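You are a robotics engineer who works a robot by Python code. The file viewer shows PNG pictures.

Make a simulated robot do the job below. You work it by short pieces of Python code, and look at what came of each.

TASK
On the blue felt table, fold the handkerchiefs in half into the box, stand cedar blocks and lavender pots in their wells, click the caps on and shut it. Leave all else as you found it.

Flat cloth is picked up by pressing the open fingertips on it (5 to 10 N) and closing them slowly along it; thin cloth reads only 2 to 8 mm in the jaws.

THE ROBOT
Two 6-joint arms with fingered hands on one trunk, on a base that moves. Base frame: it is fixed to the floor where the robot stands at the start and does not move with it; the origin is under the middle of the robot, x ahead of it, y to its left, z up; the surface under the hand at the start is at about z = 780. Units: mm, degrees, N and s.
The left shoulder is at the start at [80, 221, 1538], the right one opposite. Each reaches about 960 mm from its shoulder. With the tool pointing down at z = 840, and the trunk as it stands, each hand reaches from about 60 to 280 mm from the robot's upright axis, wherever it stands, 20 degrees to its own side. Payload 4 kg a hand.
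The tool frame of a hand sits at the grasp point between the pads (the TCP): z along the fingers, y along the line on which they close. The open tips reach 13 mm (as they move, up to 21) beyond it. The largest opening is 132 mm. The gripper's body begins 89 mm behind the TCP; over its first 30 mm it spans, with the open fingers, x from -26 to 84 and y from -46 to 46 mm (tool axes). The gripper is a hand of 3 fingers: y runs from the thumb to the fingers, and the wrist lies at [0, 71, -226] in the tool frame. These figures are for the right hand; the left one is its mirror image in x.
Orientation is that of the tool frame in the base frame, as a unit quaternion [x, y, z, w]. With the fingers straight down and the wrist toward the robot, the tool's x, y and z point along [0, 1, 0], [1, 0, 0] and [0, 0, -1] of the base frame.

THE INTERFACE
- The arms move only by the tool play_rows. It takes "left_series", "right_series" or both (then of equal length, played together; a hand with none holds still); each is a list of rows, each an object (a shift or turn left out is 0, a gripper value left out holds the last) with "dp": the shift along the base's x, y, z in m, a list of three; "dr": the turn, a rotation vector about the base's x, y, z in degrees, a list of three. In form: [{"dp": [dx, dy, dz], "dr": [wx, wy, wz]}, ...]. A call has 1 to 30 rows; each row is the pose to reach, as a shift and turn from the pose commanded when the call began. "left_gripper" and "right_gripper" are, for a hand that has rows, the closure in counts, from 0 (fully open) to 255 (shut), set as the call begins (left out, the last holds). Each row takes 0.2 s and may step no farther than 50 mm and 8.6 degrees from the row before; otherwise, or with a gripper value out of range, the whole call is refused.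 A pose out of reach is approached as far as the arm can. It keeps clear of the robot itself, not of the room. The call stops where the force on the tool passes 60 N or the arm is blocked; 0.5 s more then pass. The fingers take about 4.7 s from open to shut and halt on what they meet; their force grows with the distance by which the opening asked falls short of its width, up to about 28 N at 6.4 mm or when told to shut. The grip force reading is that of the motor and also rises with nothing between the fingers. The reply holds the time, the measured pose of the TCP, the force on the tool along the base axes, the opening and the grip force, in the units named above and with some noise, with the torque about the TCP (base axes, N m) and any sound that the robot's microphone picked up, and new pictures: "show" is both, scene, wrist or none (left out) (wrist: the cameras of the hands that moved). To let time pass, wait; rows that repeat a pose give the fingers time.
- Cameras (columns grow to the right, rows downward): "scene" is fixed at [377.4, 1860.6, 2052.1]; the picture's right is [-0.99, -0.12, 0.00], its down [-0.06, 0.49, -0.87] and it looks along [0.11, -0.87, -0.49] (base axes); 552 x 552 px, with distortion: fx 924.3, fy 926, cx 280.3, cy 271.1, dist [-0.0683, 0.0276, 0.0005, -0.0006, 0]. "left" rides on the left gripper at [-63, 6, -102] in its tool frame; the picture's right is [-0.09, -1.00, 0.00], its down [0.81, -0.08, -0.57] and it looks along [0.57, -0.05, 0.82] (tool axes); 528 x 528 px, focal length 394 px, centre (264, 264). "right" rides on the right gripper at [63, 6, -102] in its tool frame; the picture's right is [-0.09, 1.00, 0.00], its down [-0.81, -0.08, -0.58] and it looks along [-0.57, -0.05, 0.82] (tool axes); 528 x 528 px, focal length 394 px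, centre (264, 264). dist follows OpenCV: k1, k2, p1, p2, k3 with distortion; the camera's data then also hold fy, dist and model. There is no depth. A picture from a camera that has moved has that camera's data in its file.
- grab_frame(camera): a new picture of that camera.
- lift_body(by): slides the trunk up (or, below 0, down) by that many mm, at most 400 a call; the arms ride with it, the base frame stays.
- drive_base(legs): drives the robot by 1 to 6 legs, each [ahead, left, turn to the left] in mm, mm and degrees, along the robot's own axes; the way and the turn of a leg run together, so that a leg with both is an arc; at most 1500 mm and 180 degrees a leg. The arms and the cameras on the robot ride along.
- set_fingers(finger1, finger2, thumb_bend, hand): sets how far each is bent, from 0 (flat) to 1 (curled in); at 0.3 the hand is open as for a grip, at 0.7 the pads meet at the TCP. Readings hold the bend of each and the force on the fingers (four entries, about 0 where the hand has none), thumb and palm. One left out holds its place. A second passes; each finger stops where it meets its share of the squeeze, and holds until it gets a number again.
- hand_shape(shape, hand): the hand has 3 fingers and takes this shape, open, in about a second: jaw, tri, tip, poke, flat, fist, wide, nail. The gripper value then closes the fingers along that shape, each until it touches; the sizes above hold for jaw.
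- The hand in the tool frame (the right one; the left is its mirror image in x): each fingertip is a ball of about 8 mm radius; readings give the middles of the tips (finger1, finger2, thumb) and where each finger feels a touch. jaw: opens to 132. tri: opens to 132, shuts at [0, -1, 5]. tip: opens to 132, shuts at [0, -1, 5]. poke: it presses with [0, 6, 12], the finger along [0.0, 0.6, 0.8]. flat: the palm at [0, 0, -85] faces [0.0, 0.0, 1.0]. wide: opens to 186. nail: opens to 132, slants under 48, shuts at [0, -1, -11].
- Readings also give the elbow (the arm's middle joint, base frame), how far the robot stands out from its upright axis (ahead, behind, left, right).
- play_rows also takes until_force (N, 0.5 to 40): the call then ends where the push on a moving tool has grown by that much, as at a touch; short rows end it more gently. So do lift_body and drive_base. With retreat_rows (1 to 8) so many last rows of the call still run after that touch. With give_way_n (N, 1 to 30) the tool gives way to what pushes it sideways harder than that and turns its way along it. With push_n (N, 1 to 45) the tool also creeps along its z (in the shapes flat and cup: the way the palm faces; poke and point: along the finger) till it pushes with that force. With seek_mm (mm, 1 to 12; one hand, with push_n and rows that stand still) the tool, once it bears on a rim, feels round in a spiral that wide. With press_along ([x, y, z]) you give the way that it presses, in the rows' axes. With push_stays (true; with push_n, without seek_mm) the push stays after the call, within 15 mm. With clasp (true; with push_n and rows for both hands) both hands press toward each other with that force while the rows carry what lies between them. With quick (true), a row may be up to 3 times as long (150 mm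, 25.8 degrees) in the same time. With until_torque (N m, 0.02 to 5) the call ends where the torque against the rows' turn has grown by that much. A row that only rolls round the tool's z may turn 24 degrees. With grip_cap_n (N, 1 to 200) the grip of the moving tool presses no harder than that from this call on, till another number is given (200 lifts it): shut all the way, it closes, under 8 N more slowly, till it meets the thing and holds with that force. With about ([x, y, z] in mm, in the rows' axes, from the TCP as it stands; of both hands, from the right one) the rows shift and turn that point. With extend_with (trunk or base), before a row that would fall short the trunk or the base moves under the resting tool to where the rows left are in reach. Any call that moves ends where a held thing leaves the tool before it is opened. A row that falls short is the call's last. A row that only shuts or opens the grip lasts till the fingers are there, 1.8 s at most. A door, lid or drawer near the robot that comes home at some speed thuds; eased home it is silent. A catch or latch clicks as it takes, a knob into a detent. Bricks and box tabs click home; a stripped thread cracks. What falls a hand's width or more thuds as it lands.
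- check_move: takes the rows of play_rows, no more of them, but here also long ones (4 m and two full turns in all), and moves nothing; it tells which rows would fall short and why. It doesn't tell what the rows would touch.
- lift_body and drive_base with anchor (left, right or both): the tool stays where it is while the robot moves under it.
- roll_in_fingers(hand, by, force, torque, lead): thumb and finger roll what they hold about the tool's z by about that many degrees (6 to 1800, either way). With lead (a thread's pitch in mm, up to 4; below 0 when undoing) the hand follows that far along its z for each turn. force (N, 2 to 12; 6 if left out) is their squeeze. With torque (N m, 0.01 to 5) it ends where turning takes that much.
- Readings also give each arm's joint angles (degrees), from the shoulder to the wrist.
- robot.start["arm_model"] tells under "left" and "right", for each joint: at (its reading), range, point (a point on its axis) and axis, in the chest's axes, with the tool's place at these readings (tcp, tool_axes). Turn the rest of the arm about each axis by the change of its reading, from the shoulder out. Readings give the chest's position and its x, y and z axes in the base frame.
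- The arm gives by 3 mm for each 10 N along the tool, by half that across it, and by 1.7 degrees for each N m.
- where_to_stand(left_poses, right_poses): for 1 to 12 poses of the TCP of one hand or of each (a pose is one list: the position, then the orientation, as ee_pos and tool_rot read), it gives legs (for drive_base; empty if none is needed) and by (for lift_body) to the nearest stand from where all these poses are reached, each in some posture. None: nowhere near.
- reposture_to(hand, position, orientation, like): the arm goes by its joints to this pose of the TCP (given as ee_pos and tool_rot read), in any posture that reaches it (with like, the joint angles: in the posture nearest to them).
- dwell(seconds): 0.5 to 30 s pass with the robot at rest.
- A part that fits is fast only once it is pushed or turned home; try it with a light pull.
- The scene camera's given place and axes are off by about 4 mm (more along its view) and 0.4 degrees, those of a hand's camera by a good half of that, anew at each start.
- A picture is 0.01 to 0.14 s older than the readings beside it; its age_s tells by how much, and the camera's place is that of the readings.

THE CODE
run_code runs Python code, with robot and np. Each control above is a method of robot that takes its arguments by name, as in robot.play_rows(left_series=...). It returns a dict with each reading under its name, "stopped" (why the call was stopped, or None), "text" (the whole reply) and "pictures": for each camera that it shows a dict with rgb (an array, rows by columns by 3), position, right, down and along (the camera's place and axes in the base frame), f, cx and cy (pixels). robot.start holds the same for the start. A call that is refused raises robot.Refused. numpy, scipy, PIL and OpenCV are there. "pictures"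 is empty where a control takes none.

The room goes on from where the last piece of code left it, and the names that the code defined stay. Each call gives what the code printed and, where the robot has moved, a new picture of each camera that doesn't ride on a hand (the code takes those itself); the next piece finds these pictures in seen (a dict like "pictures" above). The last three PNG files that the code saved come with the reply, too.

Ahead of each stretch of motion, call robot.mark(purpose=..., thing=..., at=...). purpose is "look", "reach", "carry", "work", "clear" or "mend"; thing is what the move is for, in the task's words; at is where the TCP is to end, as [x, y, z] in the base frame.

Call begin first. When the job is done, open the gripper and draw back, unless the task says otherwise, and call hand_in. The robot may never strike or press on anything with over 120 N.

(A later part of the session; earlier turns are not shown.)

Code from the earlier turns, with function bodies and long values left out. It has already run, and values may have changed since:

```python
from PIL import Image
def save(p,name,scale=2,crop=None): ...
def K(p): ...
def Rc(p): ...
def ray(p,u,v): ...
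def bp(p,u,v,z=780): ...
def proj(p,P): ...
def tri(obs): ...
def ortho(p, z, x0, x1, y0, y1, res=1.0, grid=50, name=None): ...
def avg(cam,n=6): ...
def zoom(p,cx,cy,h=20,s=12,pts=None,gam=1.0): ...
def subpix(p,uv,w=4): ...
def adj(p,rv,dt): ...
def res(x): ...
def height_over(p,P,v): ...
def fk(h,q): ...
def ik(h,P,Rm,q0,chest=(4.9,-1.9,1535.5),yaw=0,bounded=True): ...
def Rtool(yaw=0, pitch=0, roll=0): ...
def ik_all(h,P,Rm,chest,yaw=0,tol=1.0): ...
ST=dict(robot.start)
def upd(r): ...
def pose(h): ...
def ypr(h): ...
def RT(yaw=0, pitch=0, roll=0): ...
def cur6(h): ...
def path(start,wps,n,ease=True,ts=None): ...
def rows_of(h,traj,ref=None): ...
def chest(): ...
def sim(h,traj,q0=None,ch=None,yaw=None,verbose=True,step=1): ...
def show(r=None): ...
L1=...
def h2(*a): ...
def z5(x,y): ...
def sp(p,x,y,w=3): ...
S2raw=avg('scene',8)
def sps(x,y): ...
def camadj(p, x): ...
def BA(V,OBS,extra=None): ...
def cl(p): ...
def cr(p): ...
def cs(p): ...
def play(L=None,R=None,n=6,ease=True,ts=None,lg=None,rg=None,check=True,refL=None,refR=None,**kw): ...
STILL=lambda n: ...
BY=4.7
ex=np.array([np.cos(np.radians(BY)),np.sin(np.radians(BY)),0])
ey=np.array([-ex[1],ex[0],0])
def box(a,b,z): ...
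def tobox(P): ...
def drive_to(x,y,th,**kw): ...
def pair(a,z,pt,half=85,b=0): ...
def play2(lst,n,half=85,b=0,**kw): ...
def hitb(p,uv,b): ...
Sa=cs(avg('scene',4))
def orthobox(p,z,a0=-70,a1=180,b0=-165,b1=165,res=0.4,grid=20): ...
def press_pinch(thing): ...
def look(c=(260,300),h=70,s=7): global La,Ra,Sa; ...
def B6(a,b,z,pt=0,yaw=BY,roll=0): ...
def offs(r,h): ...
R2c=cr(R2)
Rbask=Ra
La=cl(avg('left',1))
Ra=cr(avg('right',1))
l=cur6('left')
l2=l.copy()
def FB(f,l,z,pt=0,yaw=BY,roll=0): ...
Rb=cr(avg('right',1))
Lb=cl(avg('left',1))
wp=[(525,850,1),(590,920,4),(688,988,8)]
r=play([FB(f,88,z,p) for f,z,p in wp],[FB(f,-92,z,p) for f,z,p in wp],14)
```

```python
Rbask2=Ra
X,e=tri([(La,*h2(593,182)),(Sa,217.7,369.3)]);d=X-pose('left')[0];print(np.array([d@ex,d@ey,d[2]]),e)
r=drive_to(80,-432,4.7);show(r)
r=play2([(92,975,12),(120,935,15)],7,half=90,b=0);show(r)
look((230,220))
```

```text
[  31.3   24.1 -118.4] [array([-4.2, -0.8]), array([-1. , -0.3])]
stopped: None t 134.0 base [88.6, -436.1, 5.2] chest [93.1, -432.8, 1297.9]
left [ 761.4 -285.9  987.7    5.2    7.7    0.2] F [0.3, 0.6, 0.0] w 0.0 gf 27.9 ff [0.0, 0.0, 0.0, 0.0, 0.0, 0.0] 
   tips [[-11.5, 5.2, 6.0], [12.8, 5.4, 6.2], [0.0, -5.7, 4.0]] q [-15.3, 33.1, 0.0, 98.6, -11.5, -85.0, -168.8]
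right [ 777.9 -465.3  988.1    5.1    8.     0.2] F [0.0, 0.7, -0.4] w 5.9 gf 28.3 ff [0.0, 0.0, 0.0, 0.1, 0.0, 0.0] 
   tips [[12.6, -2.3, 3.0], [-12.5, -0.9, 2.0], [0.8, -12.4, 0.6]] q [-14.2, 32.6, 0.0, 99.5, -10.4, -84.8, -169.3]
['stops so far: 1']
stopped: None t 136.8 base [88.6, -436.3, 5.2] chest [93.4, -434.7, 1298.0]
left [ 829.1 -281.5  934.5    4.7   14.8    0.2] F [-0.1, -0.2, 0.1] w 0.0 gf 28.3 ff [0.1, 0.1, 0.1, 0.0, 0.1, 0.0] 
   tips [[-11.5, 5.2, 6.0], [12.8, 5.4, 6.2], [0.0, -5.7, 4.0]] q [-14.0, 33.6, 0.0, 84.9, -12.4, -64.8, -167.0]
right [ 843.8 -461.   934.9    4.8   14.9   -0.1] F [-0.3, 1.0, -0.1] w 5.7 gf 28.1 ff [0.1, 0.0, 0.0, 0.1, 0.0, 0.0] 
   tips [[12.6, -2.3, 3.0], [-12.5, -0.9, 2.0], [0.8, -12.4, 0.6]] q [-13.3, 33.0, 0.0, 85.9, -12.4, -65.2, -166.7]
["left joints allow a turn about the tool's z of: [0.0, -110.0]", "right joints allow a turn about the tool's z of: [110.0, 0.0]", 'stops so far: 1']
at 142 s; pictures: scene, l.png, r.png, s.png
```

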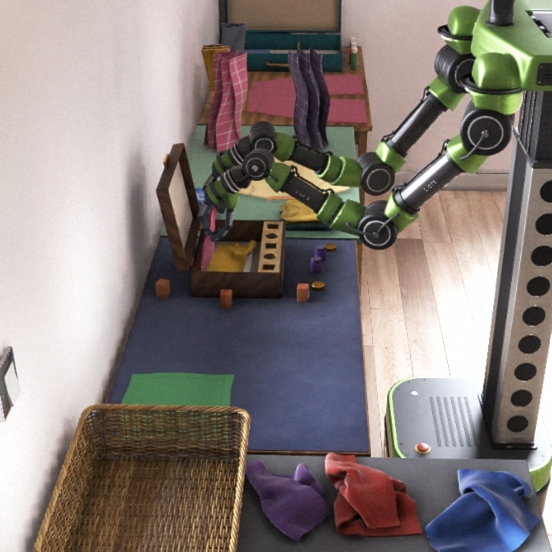

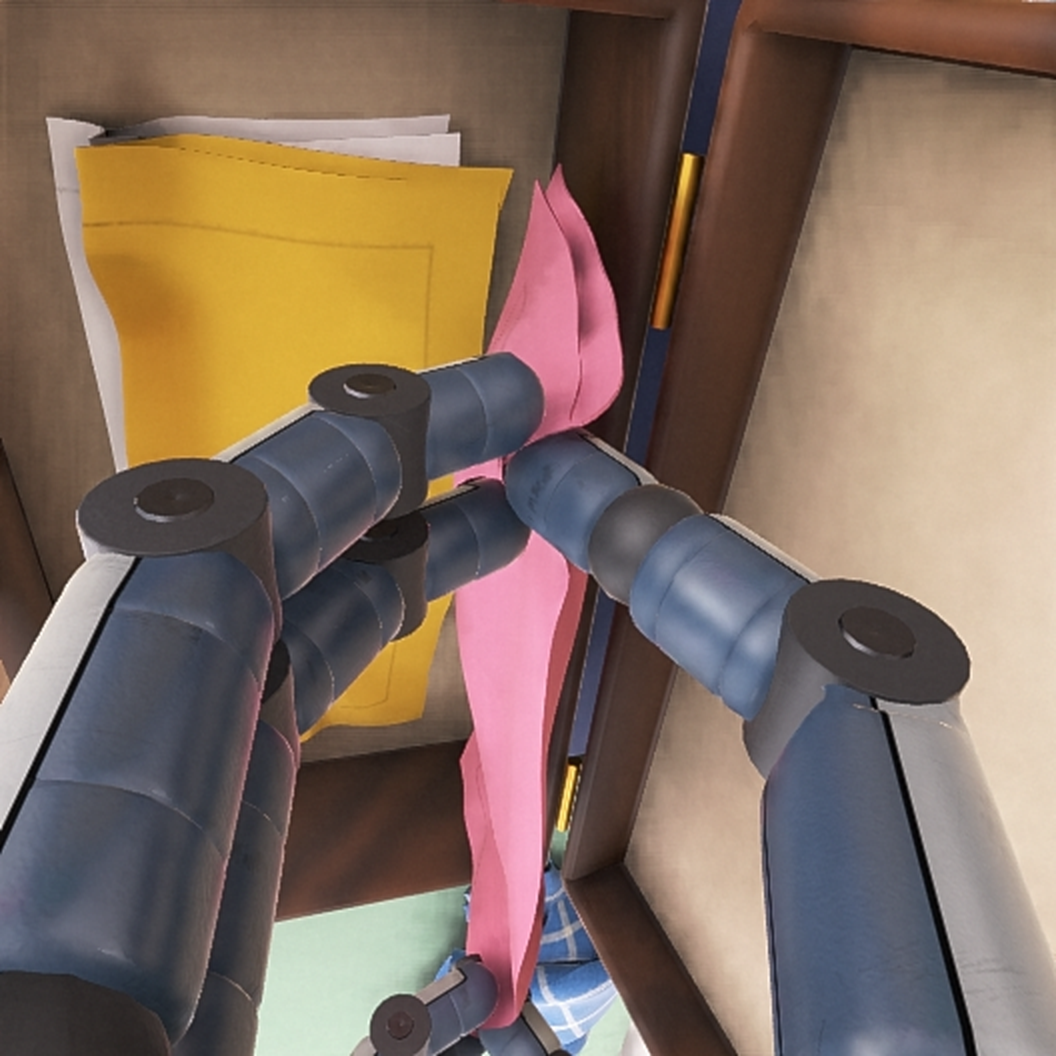

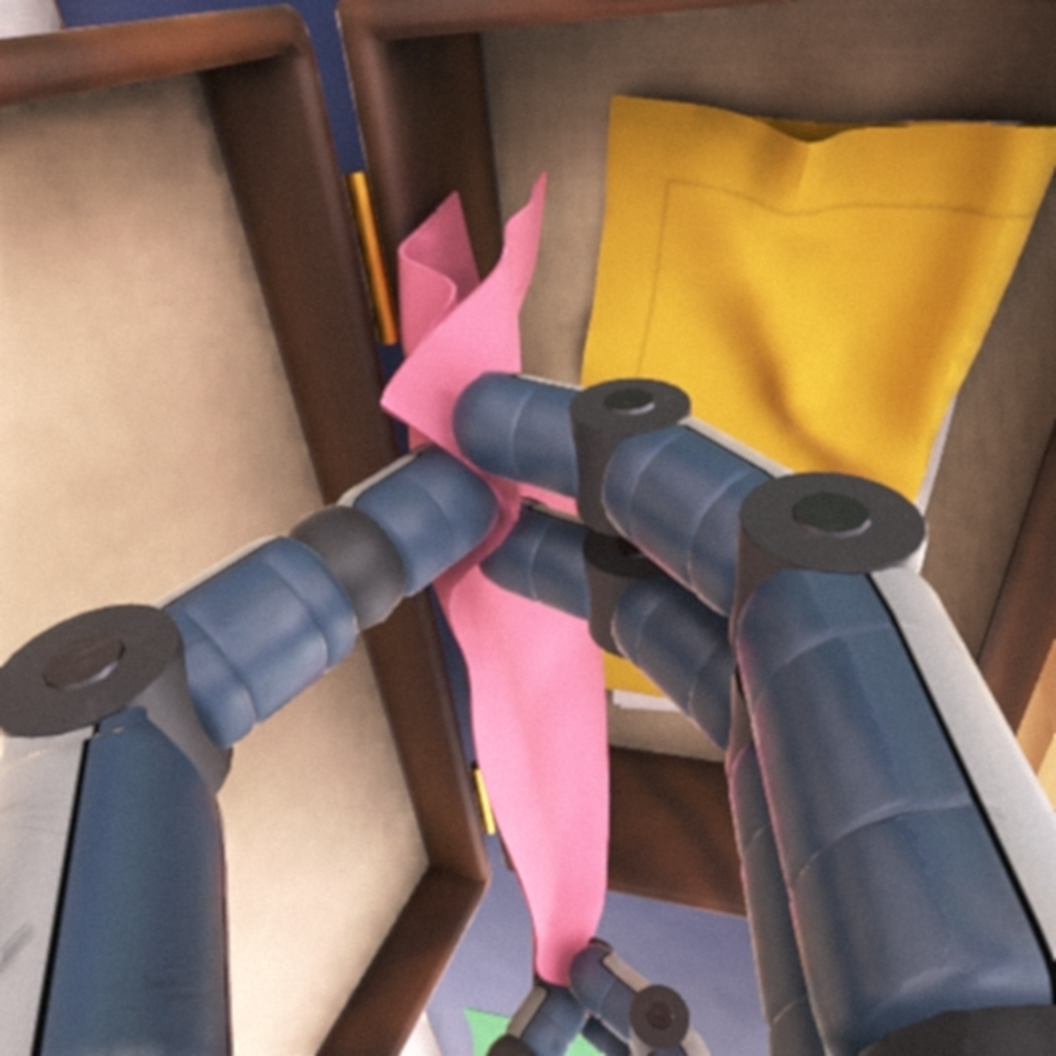

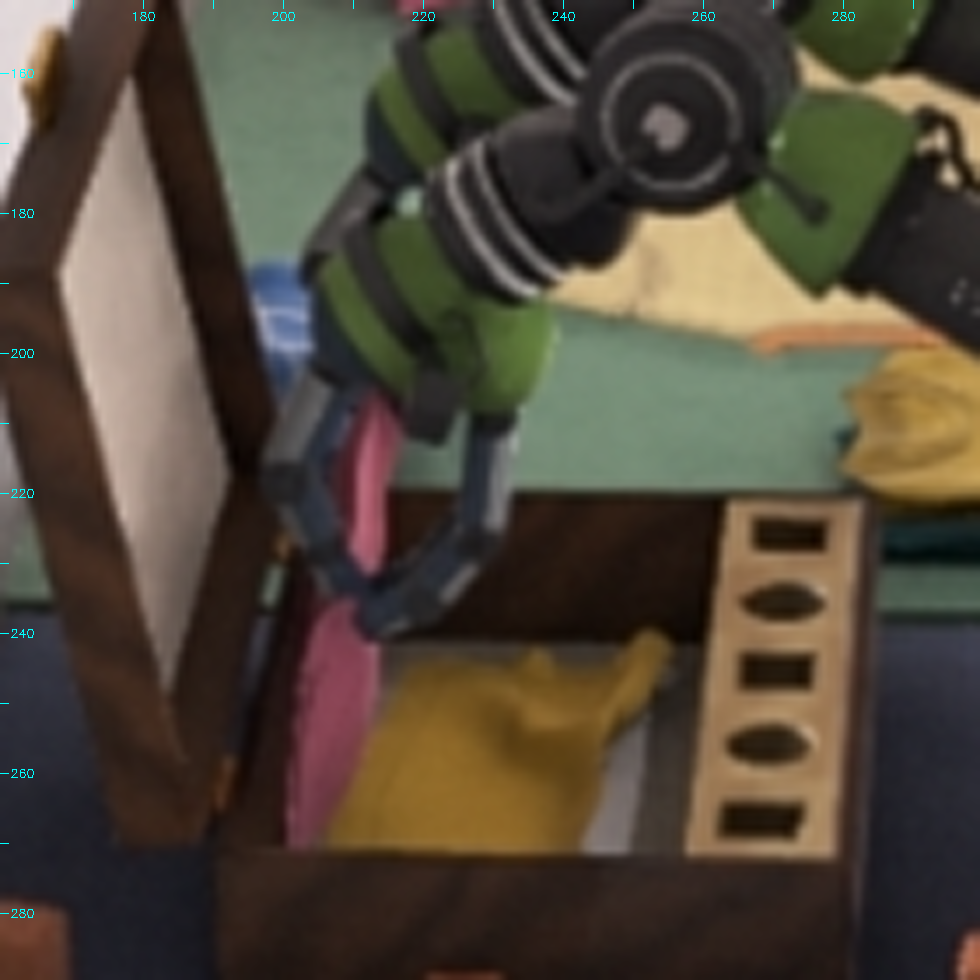

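```python
robot.mark(purpose='work',thing='pink handkerchief',at=[float(v) for v in box(45,90,820)])
r=play2([(136,909,15)],3,half=90)
r=play2([(121,899,13),(104,887,10),(88,872,5),(72,855,0),(57,837,-5),(44,820,-10)],14,half=90);show(r)
look((230,240))
```

```text
stopped: None t 147.5 base [88.6, -436.3, 5.2] chest [93.3, -434.7, 1298.0]
left [ 753.3 -286.6  820.     4.8  -10.2    0.4] F [0.1, 0.9, 1.7] w 0.0 gf 27.9 ff [0.1, 0.1, 0.0, 0.1, 0.1, 0.0] 
   tips [[-11.5, 5.2, 6.0], [12.8, 5.4, 6.2], [0.0, -5.7, 4.0]] q [-13.5, 33.3, 0.0, 71.6, -7.0, -75.7, -167.2]
right [ 768.3 -465.9  819.5    4.8   -9.8    0.2] F [0.9, 0.3, 0.2] w 5.7 gf 27.7 ff [0.0, 0.1, 0.0, 0.0, 0.0, 0.0] 
   tips [[12.6, -2.3, 3.0], [-12.5, -0.9, 2.0], [0.8, -12.4, 0.6]] q [-12.9, 32.5, 0.0, 72.9, -6.7, -75.7, -166.7]
["left joints allow a turn about the tool's z of: [0.0, -90.0]", "right joints allow a turn about the tool's z of: [100.0, 0.0]", 'stops so far: 1']
at 153 s; pictures: scene, l.png, r.png, s.png
```

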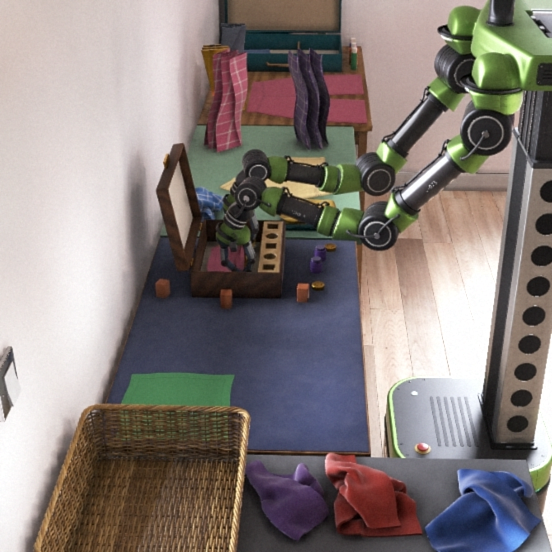

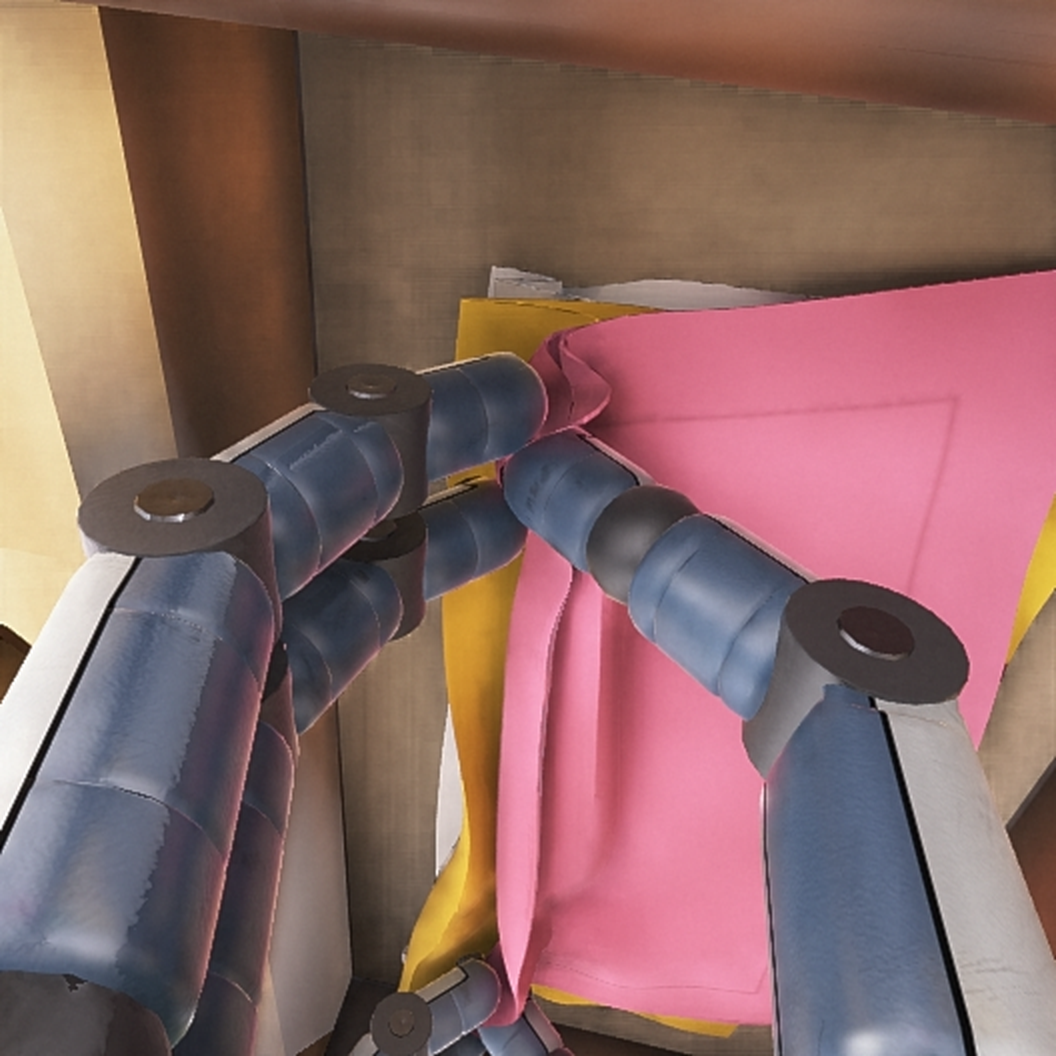

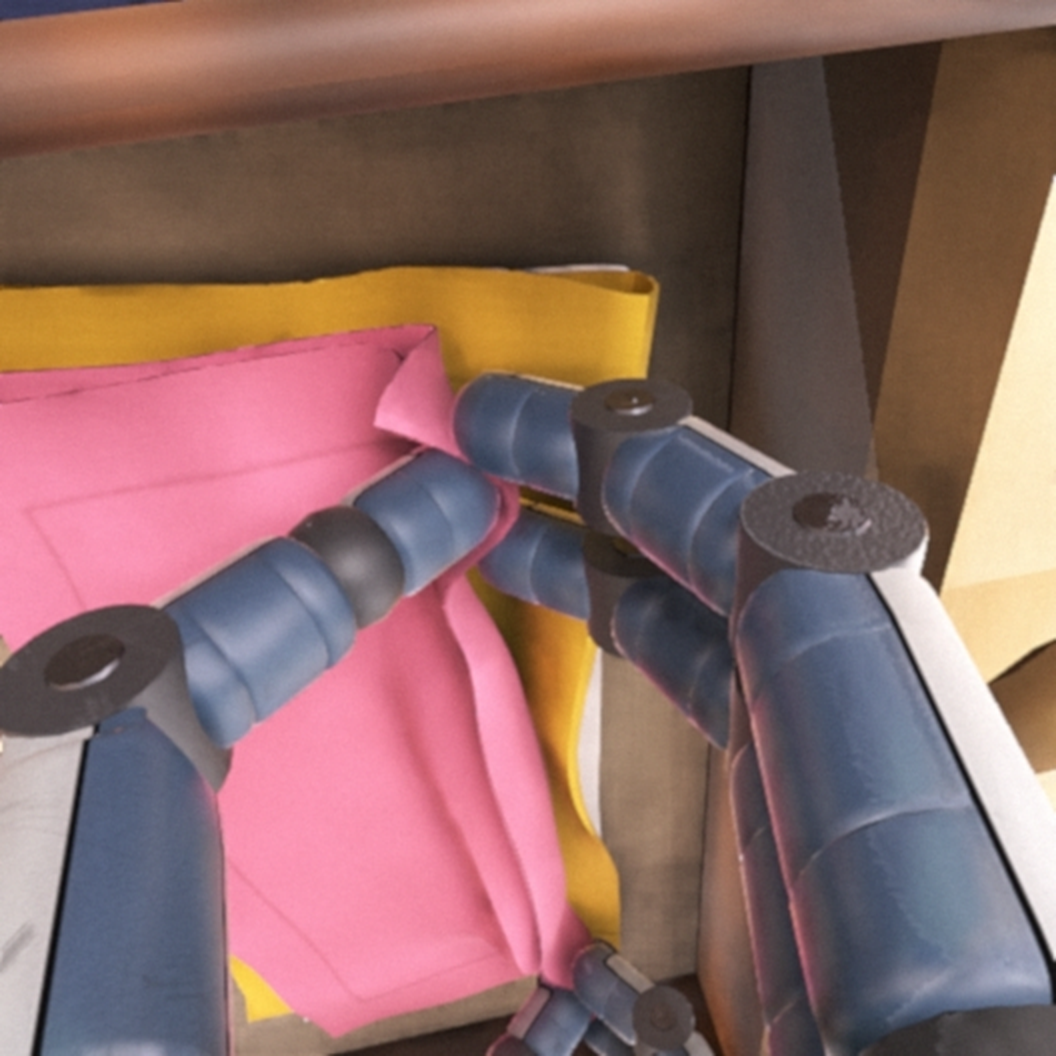

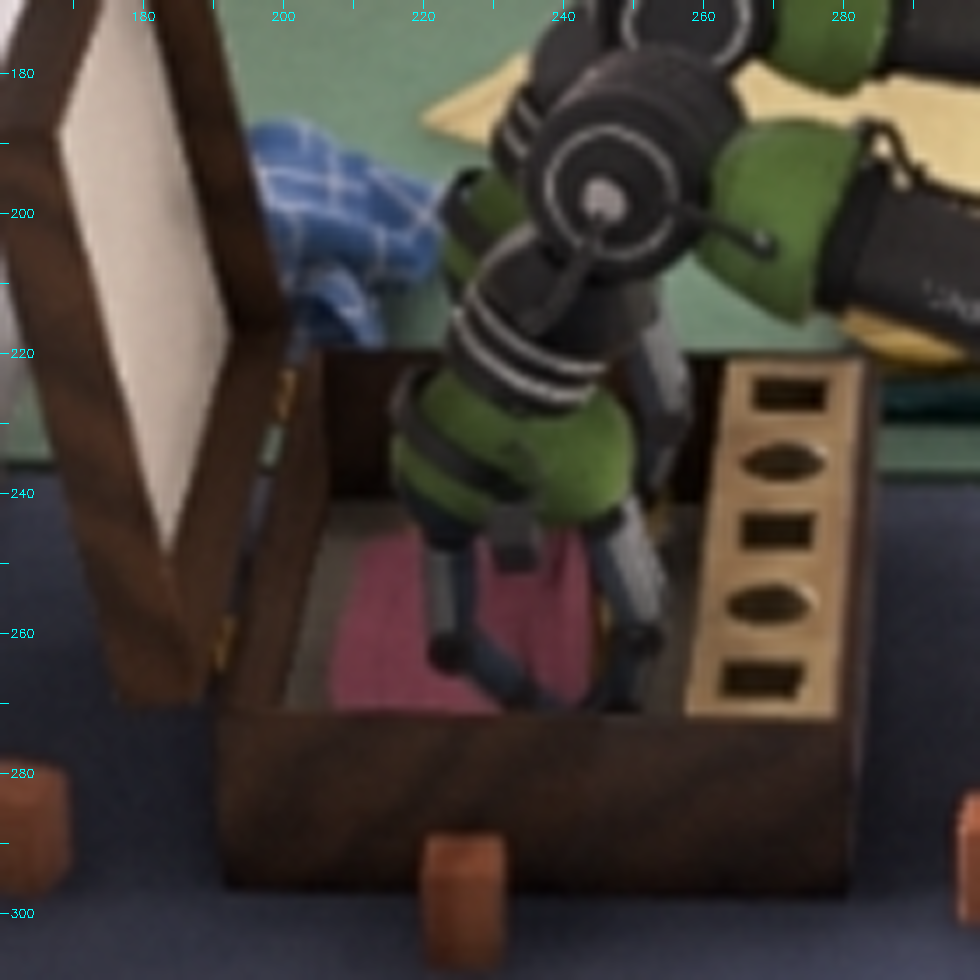

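```python
robot.mark(purpose='clear',thing='pink handkerchief',at=[float(v) for v in box(40,90,915)])
r=play2([(42,821,-19)],4,half=90,lg=214,rg=214);print(r['left_ft_force'],r['right_ft_force'])
r=play2([(35,827,-21),(29,843,-20),(40,915,0)],9,half=90);show(r)
look((230,240))
Image.fromarray(np.vstack([orthobox(La,792,0),orthobox(Ra,792,0)])).save('s.png')
```

```text
[-0.9, 0.6, 1.1] [0.6, 0.6, 0.0]
stopped: None t 157.1 base [88.6, -436.3, 5.2] chest [93.2, -434.7, 1298.0]
left [ 748.8 -286.6  914.6    4.8   -0.3    0.2] F [0.0, 0.8, -0.5] w 21.9 gf 0.0 ff [0.1, 0.0, 0.0, 0.0, 0.1, 0.1] 
   tips [[-11.7, 18.8, 5.6], [12.0, 18.5, 4.9], [0.2, -20.0, 4.9]] q [-14.4, 30.6, 0.0, 91.2, -9.1, -82.9, -168.1]
right [ 764.3 -466.3  915.3    4.3   -0.1    0.3] F [0.0, 0.5, -0.4] w 21.3 gf 0.0 ff [0.1, 0.0, 0.1, 0.0, 0.1, 0.1] 
   tips [[12.7, 17.4, 4.2], [-11.8, 18.9, 5.4], [0.1, -20.3, 4.4]] q [-13.9, 30.3, 0.0, 91.8, -9.3, -83.2, -167.2]
["left joints allow a turn about the tool's z of: [0.0, -80.0]", "right joints allow a turn about the tool's z of: [80.0, 0.0]", 'stops so far: 1']
at 157 s; pictures: scene, l.png, r.png, s.png
```

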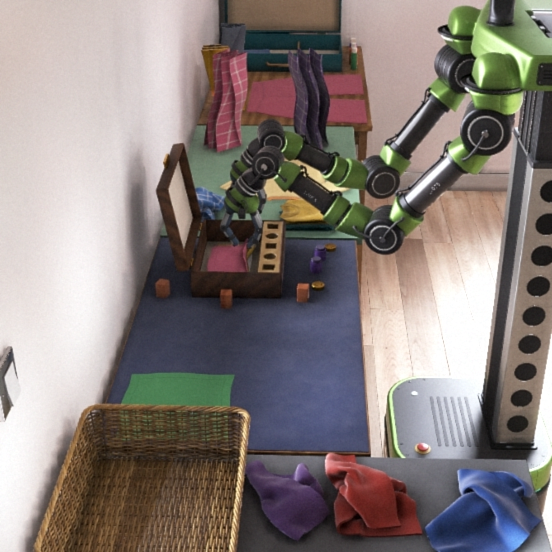

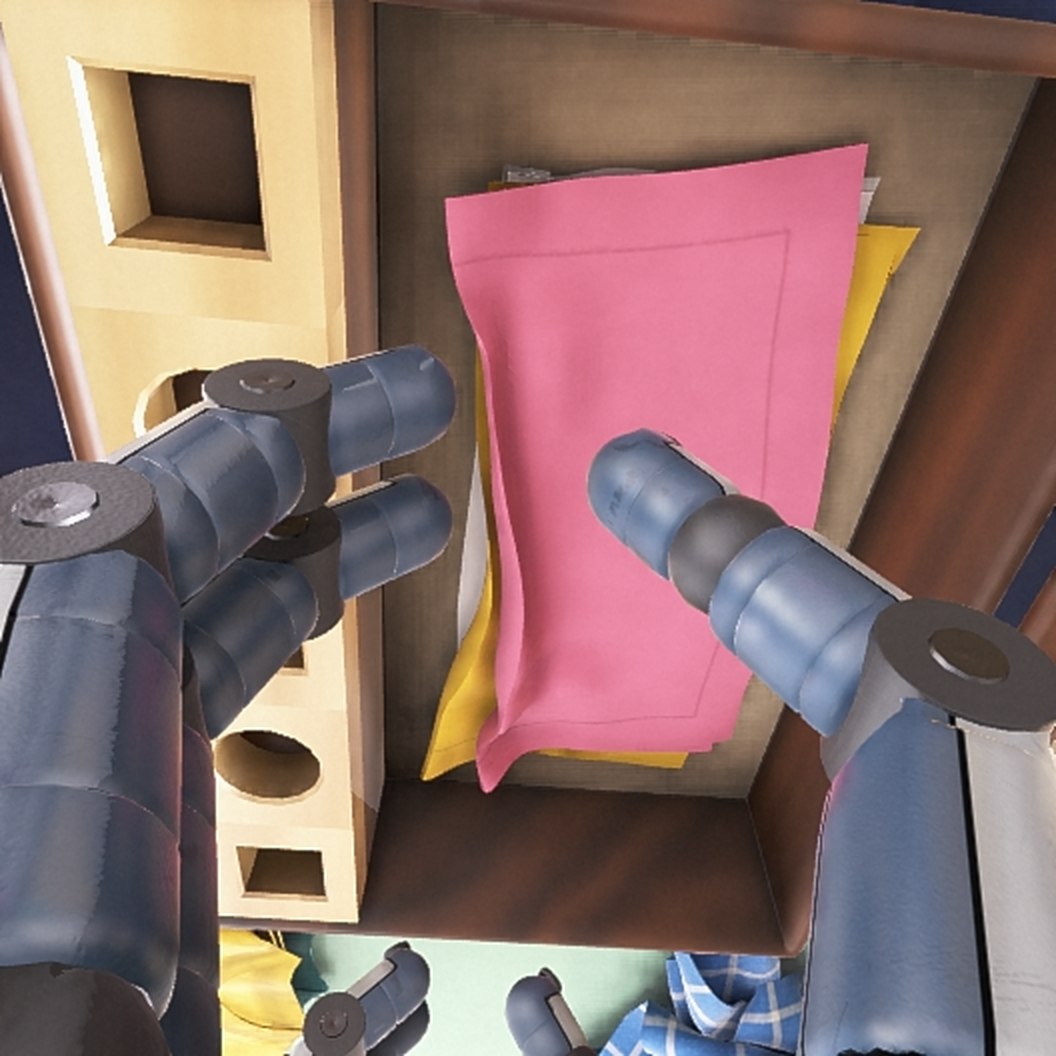

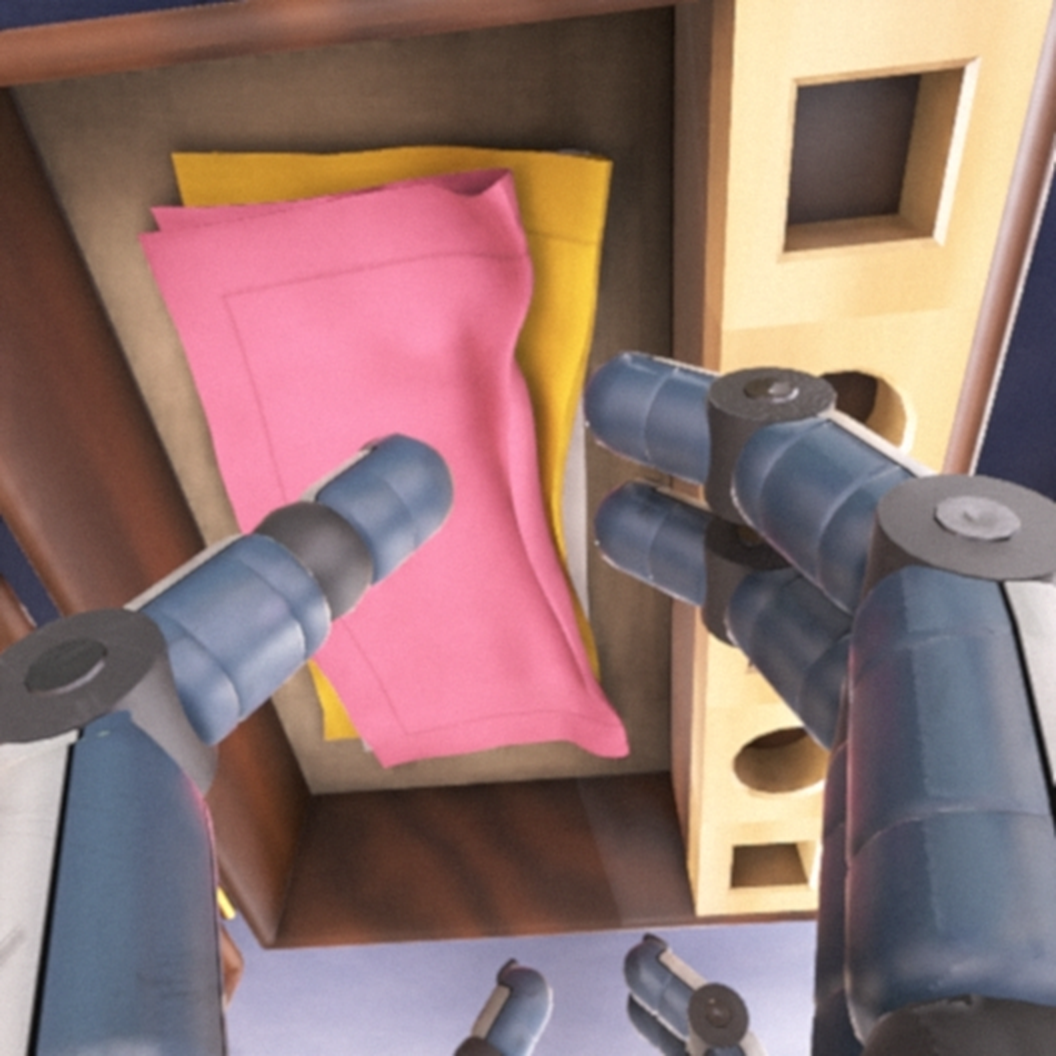

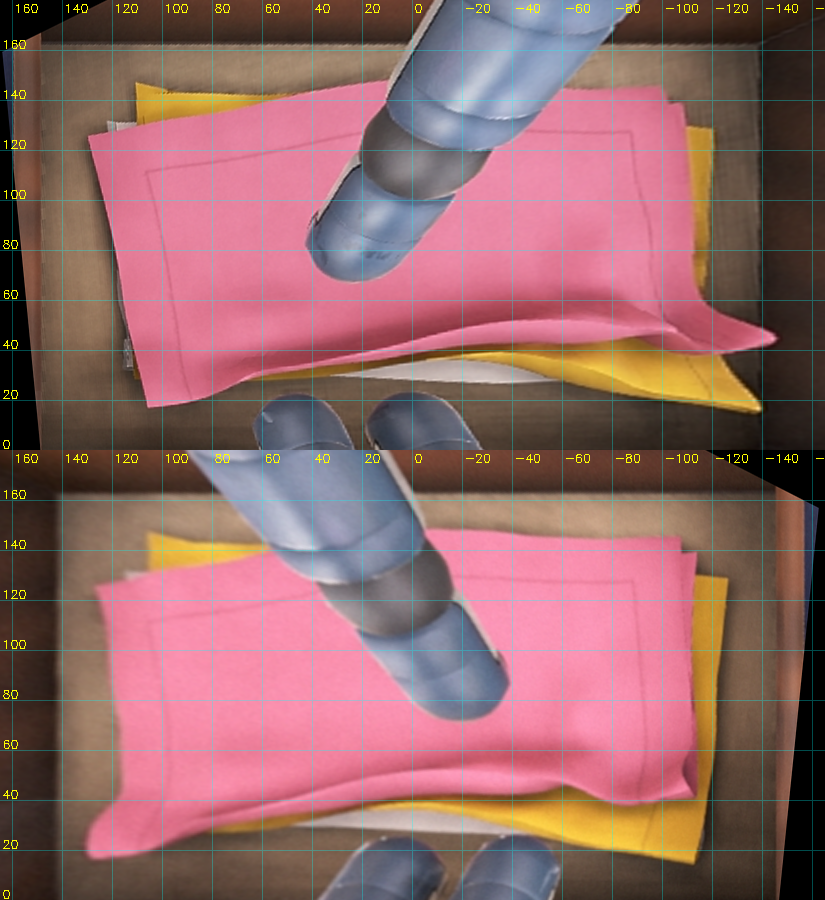

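```python
S=cs(S2raw)
Image.fromarray(np.vstack([zoom(Rbask,200,470,60,8),])).save('r.png')
Image.fromarray(zoom(R2c,190,470,60,8)).save('l.png')
Image.fromarray(zoom(S,170,415,40,12)).save('s.png')
def hit_y(p,uv,z): return bp(p,*uv,z)
for z in (885,895,905,915,925):
    A=bp(Rbask,*h2(380,995),z);B=bp(R2c,*h2(330,992),z);C=bp(S,170,408.5,z)
    f=lambda P:P[1]-(P[0]-808)*np.tan(np.radians(4.7))
    print(z,round(f(A),1),round(f(B),1),round(f(C),1))
```

```text
885 452.3 461.1 405.0
895 428.1 440.2 417.7
905 403.9 419.2 430.5
915 379.7 398.2 443.3
925 355.5 377.2 456.0
at 157 s; pictures: r.png, l.png, s.png
```

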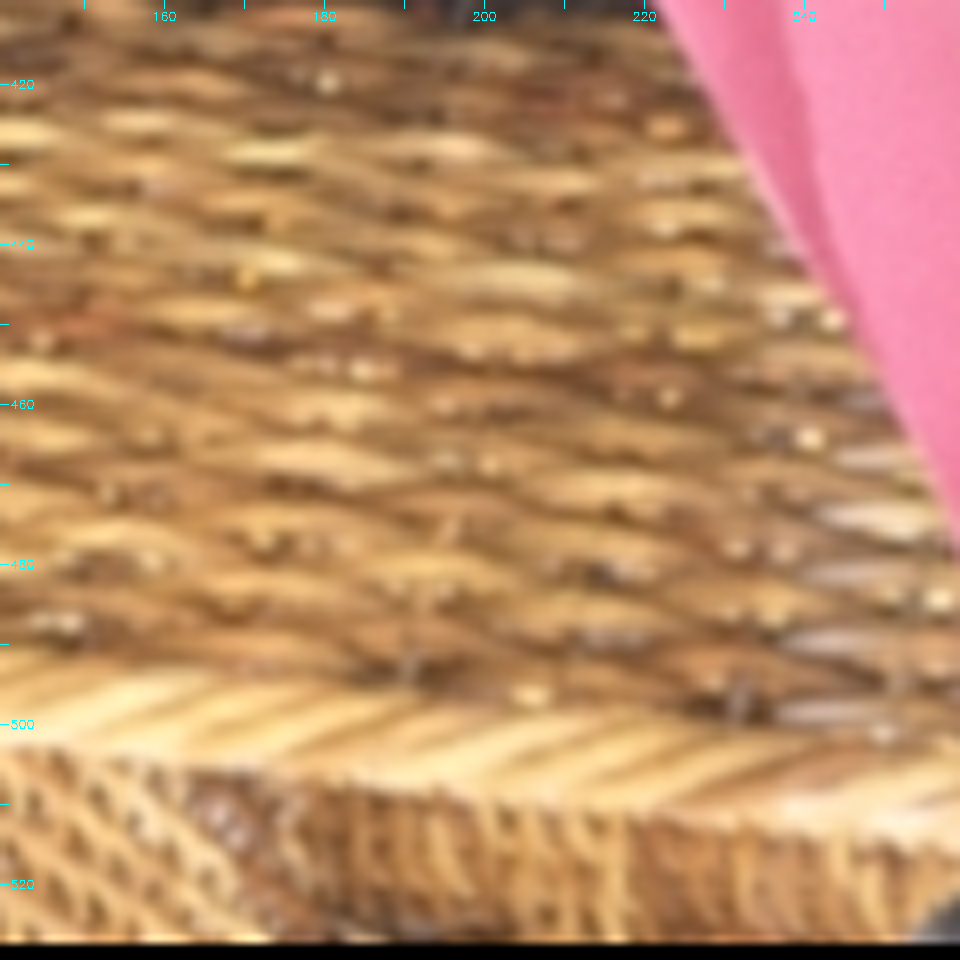

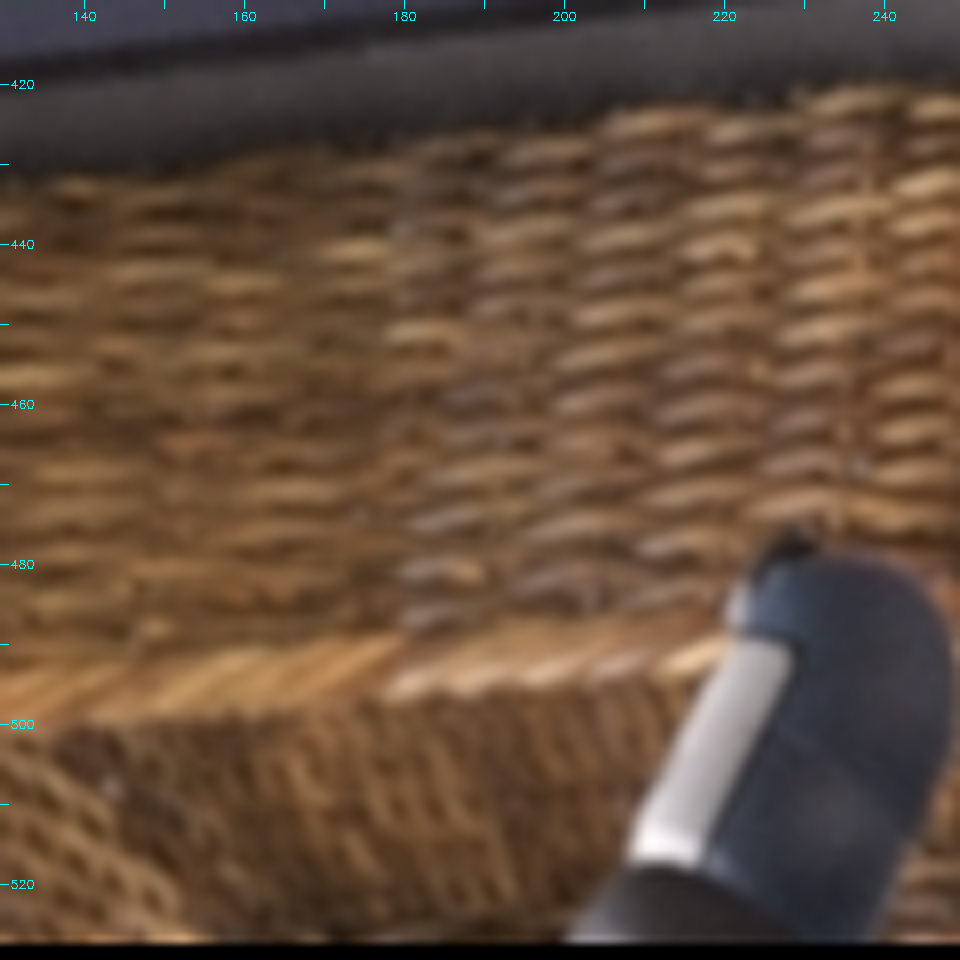

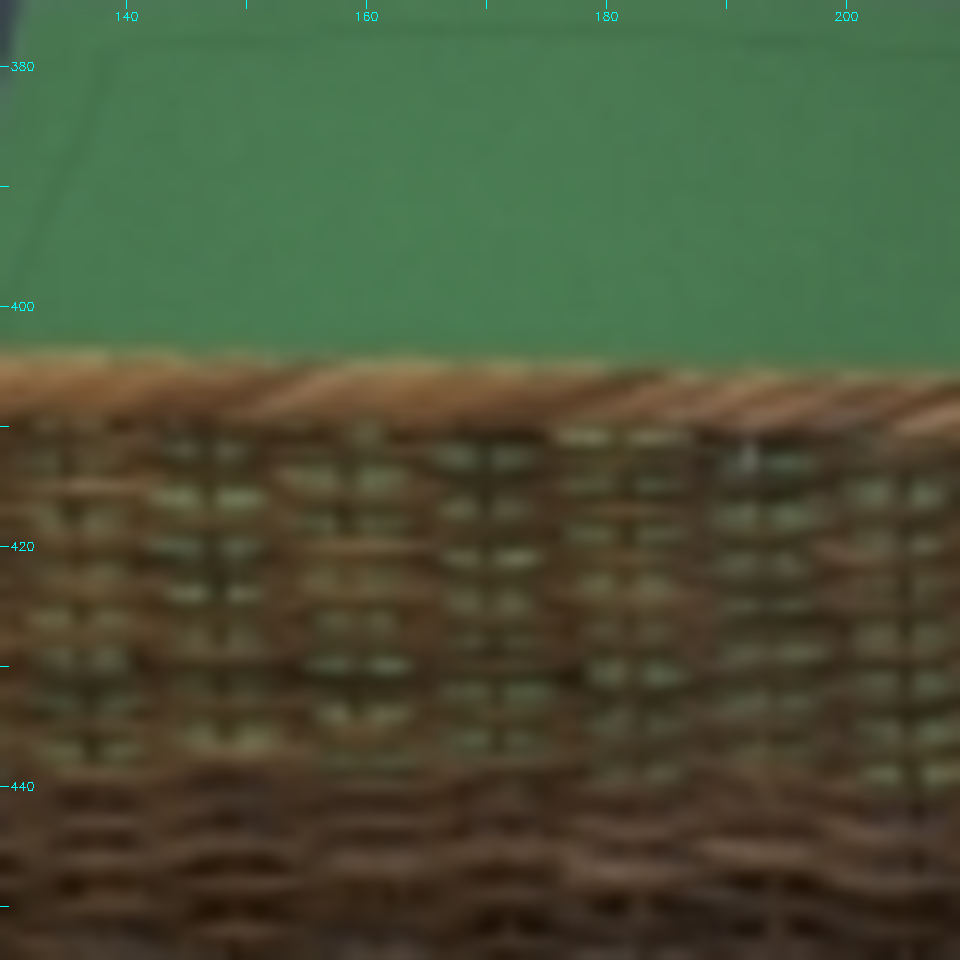

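```python
robot.mark(purpose='reach',thing='green handkerchief',at=[810.5,320,795])
r=drive_to(75,60,4.7);show(r)
sim('left',np.array([(810.5,320,795,y,0,0) for y in (6,7,8,9,10)]+[(808,312,850,9,0,0),(795,280,915,8,2,0),(770,195,988,4.7,8,0)],float))
sim('right',np.array([(826,160,795,5.5,0,0),(783,36,988,4.7,8,0)],float))
La=cl(avg('left',2));Ra=cr(avg('right',2))
Image.fromarray(np.hstack([ortho(La,778,660,980,100,420,0.5,20),ortho(Ra,778,660,980,100,420,0.5,20),ortho(cl(L1),778,660,980,100,420,0.5,20)])).save('s.png')
```

```text
stopped: None t 160.5 base [76.1, 64.6, 4.7] chest [78.5, 62.3, 1298.0]
left [735.2 205.2 914.8   4.5  -0.3   0.2] F [-0.5, 0.4, 0.7] w 21.9 gf 0.0 ff [0.0, 0.1, 0.1, 0.0, 0.0, 0.0] 
   tips [[-11.7, 18.8, 5.6], [12.0, 18.5, 4.9], [0.2, -20.0, 4.9]] q [-14.4, 30.6, 0.0, 91.2, -9.1, -82.9, -168.1]
right [749.3  25.4 915.4   3.9  -0.2   0.3] F [0.2, 0.6, 0.0] w 21.3 gf 0.1 ff [0.1, 0.0, 0.0, 0.1, 0.0, 0.0] 
   tips [[12.7, 17.4, 4.2], [-11.8, 18.9, 5.4], [0.1, -20.3, 4.4]] q [-13.9, 30.3, 0.0, 91.8, -9.3, -83.2, -167.2]
['stops so far: 1']
left
[[ 810  320  795    6    0    0   -3   38   57   -6  -56 -172    8]
 [ 810  320  795    7    0    0   -3   38   57   -6  -56 -172    5]
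 [ 810  320  795    8    0    0   -3   38   57   -5  -56 -172    2]
 [ 810  320  795    9    0    0   -3   38   57   -6  -56 -171    0]
 [ 810  320  795   10    0    0   -3   38   57   -7  -56 -170    0]
 [ 808  312  850    9    0    0   -4   38   66   -6  -65 -171    0]
 [ 795  280  915    8    2    0   -7   37   78   -7  -75 -171    0]
 [ 770  195  988    5    8    0  -16   36   92  -12  -82 -168    0]]
right
[[ 826  160  795    6    0    0  -23   54   28  -19  -46 -149    0]
 [ 783   36  988    5    8    0  -14   36   93  -11  -82 -169    0]]
at 160 s; pictures: scene, s.png
```

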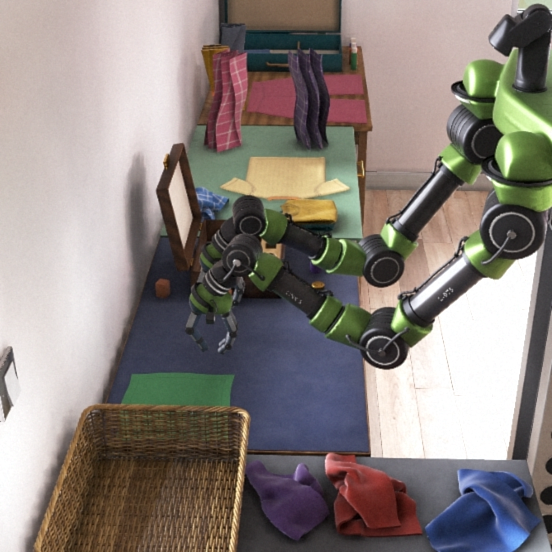

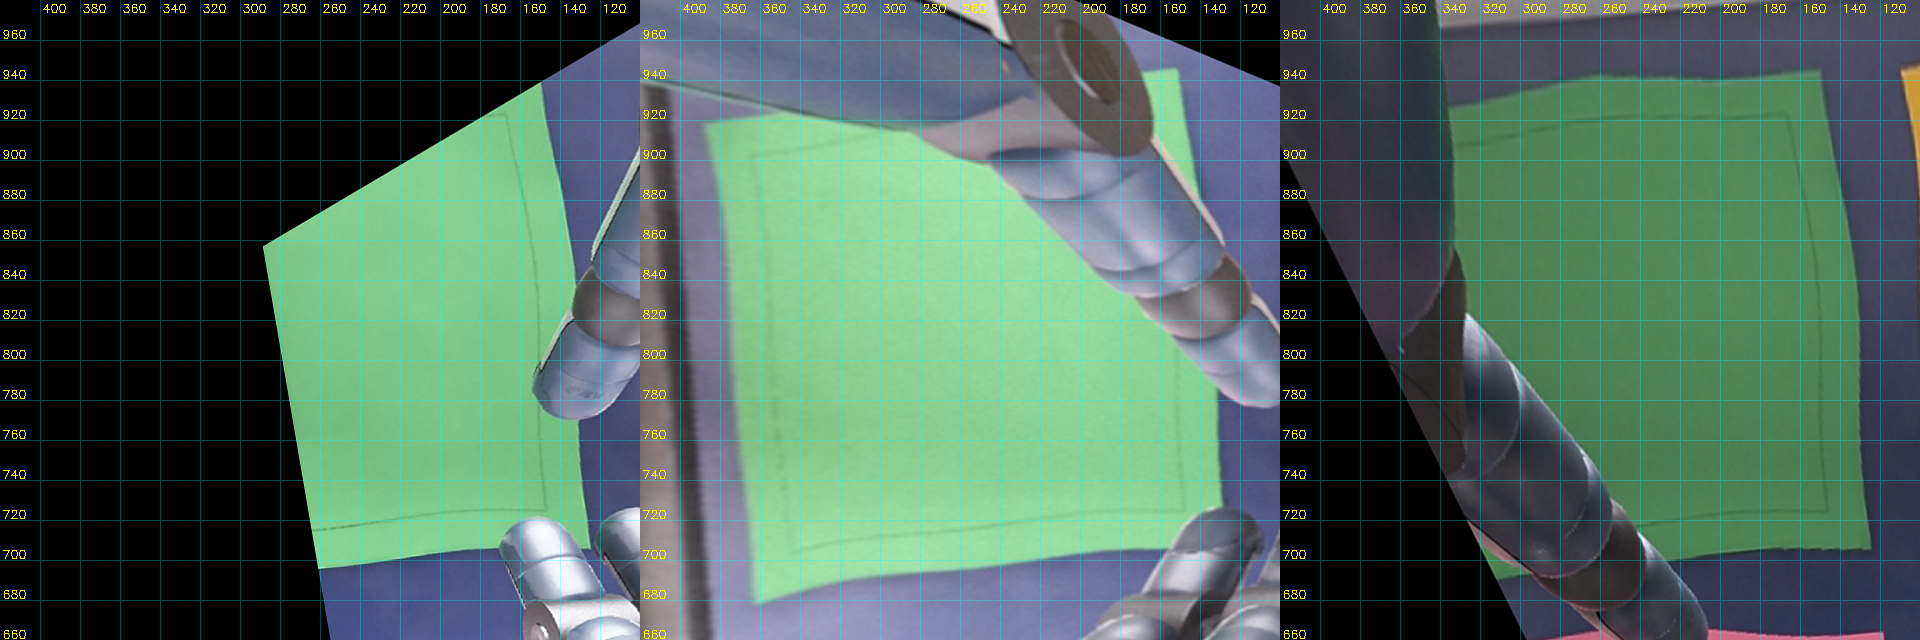

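```python
r=play([(790,295,880,8.5,0,0),(808,318,830,9.5,0,0),(809,320,797,9.3,-0.7,0)],[(805,130,880,4.5,0,0),(824,160,830,4.5,0,0),(825,162,797,4.5,-0.7,0)],10,lg=193,rg=193);show(r)
r=press_pinch('green handkerchief')
look((190,370))
```

```text
stopped: None t 163.1 base [76.1, 64.5, 4.7] chest [79.1, 62.6, 1298.0]
left [808.8 320.1 796.7   9.3  -0.7  -0. ] F [-0.1, 0.2, 1.2] w 31.9 gf 0.0 ff [0.1, 0.0, 0.0, 0.0, 0.0, 0.0] 
   tips [[-12.7, 24.3, 5.6], [11.9, 24.1, 5.9], [0.0, -25.6, 3.7]] q [-2.9, 37.5, 0.0, 59.2, -5.6, -57.5, -171.3]
right [825.8 163.1 796.    4.2  -0.6   0. ] F [0.2, 0.7, -0.2] w 31.1 gf 0.0 ff [0.0, 0.0, 0.1, 0.1, 0.0, 0.0] 
   tips [[11.4, 23.3, 4.8], [-12.0, 23.4, 5.2], [0.5, -24.6, 3.4]] q [-23.2, 53.5, 0.0, 29.3, -20.4, -47.5, -147.2]
["left joints allow a turn about the tool's z of: [0.0, -70.0]", "right joints allow a turn about the tool's z of: [10.0, -10.0]", 'stops so far: 1']
press [-1.8, 0.8, 7.1] [-1.7, -0.5, 9.0] {'left': np.float64(1.0763340058950133), 'right': np.float64(7.296410182862281)} [809.0, 319.8, 794.5] [826.7, 163.1, 794.8] [-0.15, -0.02, -0.01] [-0.05, -0.07, 0.0]
stopped: None t 168.6 base [76.1, 64.5, 4.7] chest [76.4, 62.1, 1298.0]
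left [809.7 319.  795.6   9.3  -0.4  -0. ] F [0.1, -0.1, 9.1] w 0.0 gf 27.8 ff [0.0, 0.0, 0.0, 0.0, 0.1, 0.1] 
   tips [[-12.5, 9.5, 6.3], [12.3, 9.4, 5.8], [0.1, -5.7, 5.0]] q [-2.9, 37.9, 0.0, 58.0, -5.7, -56.6, -171.1]
right [827.2 163.6 791.8   4.3  -0.2   0. ] F [-2.3, 1.4, 7.5] w 6.8 gf 28.3 ff [0.0, 0.1, 0.0, 0.0, 0.0, 0.0] 
   tips [[12.6, -2.3, 2.0], [-12.2, -2.1, 2.0], [0.6, -12.0, 1.0]] q [-23.2, 55.6, 0.0, 24.1, -21.6, -44.3, -145.6]
['left_mean force: [0.72, -0.48, 7.83]', 'right_mean force: [-1.83, 1.39, 7.75]', "left joints allow a turn about the tool's z of: [0.0, -70.0]", "right joints allow a turn about the tool's z of: [0.0, -10.0]", 'stops so far: 1']
at 169 s; pictures: scene, l.png, r.png, s.png
```

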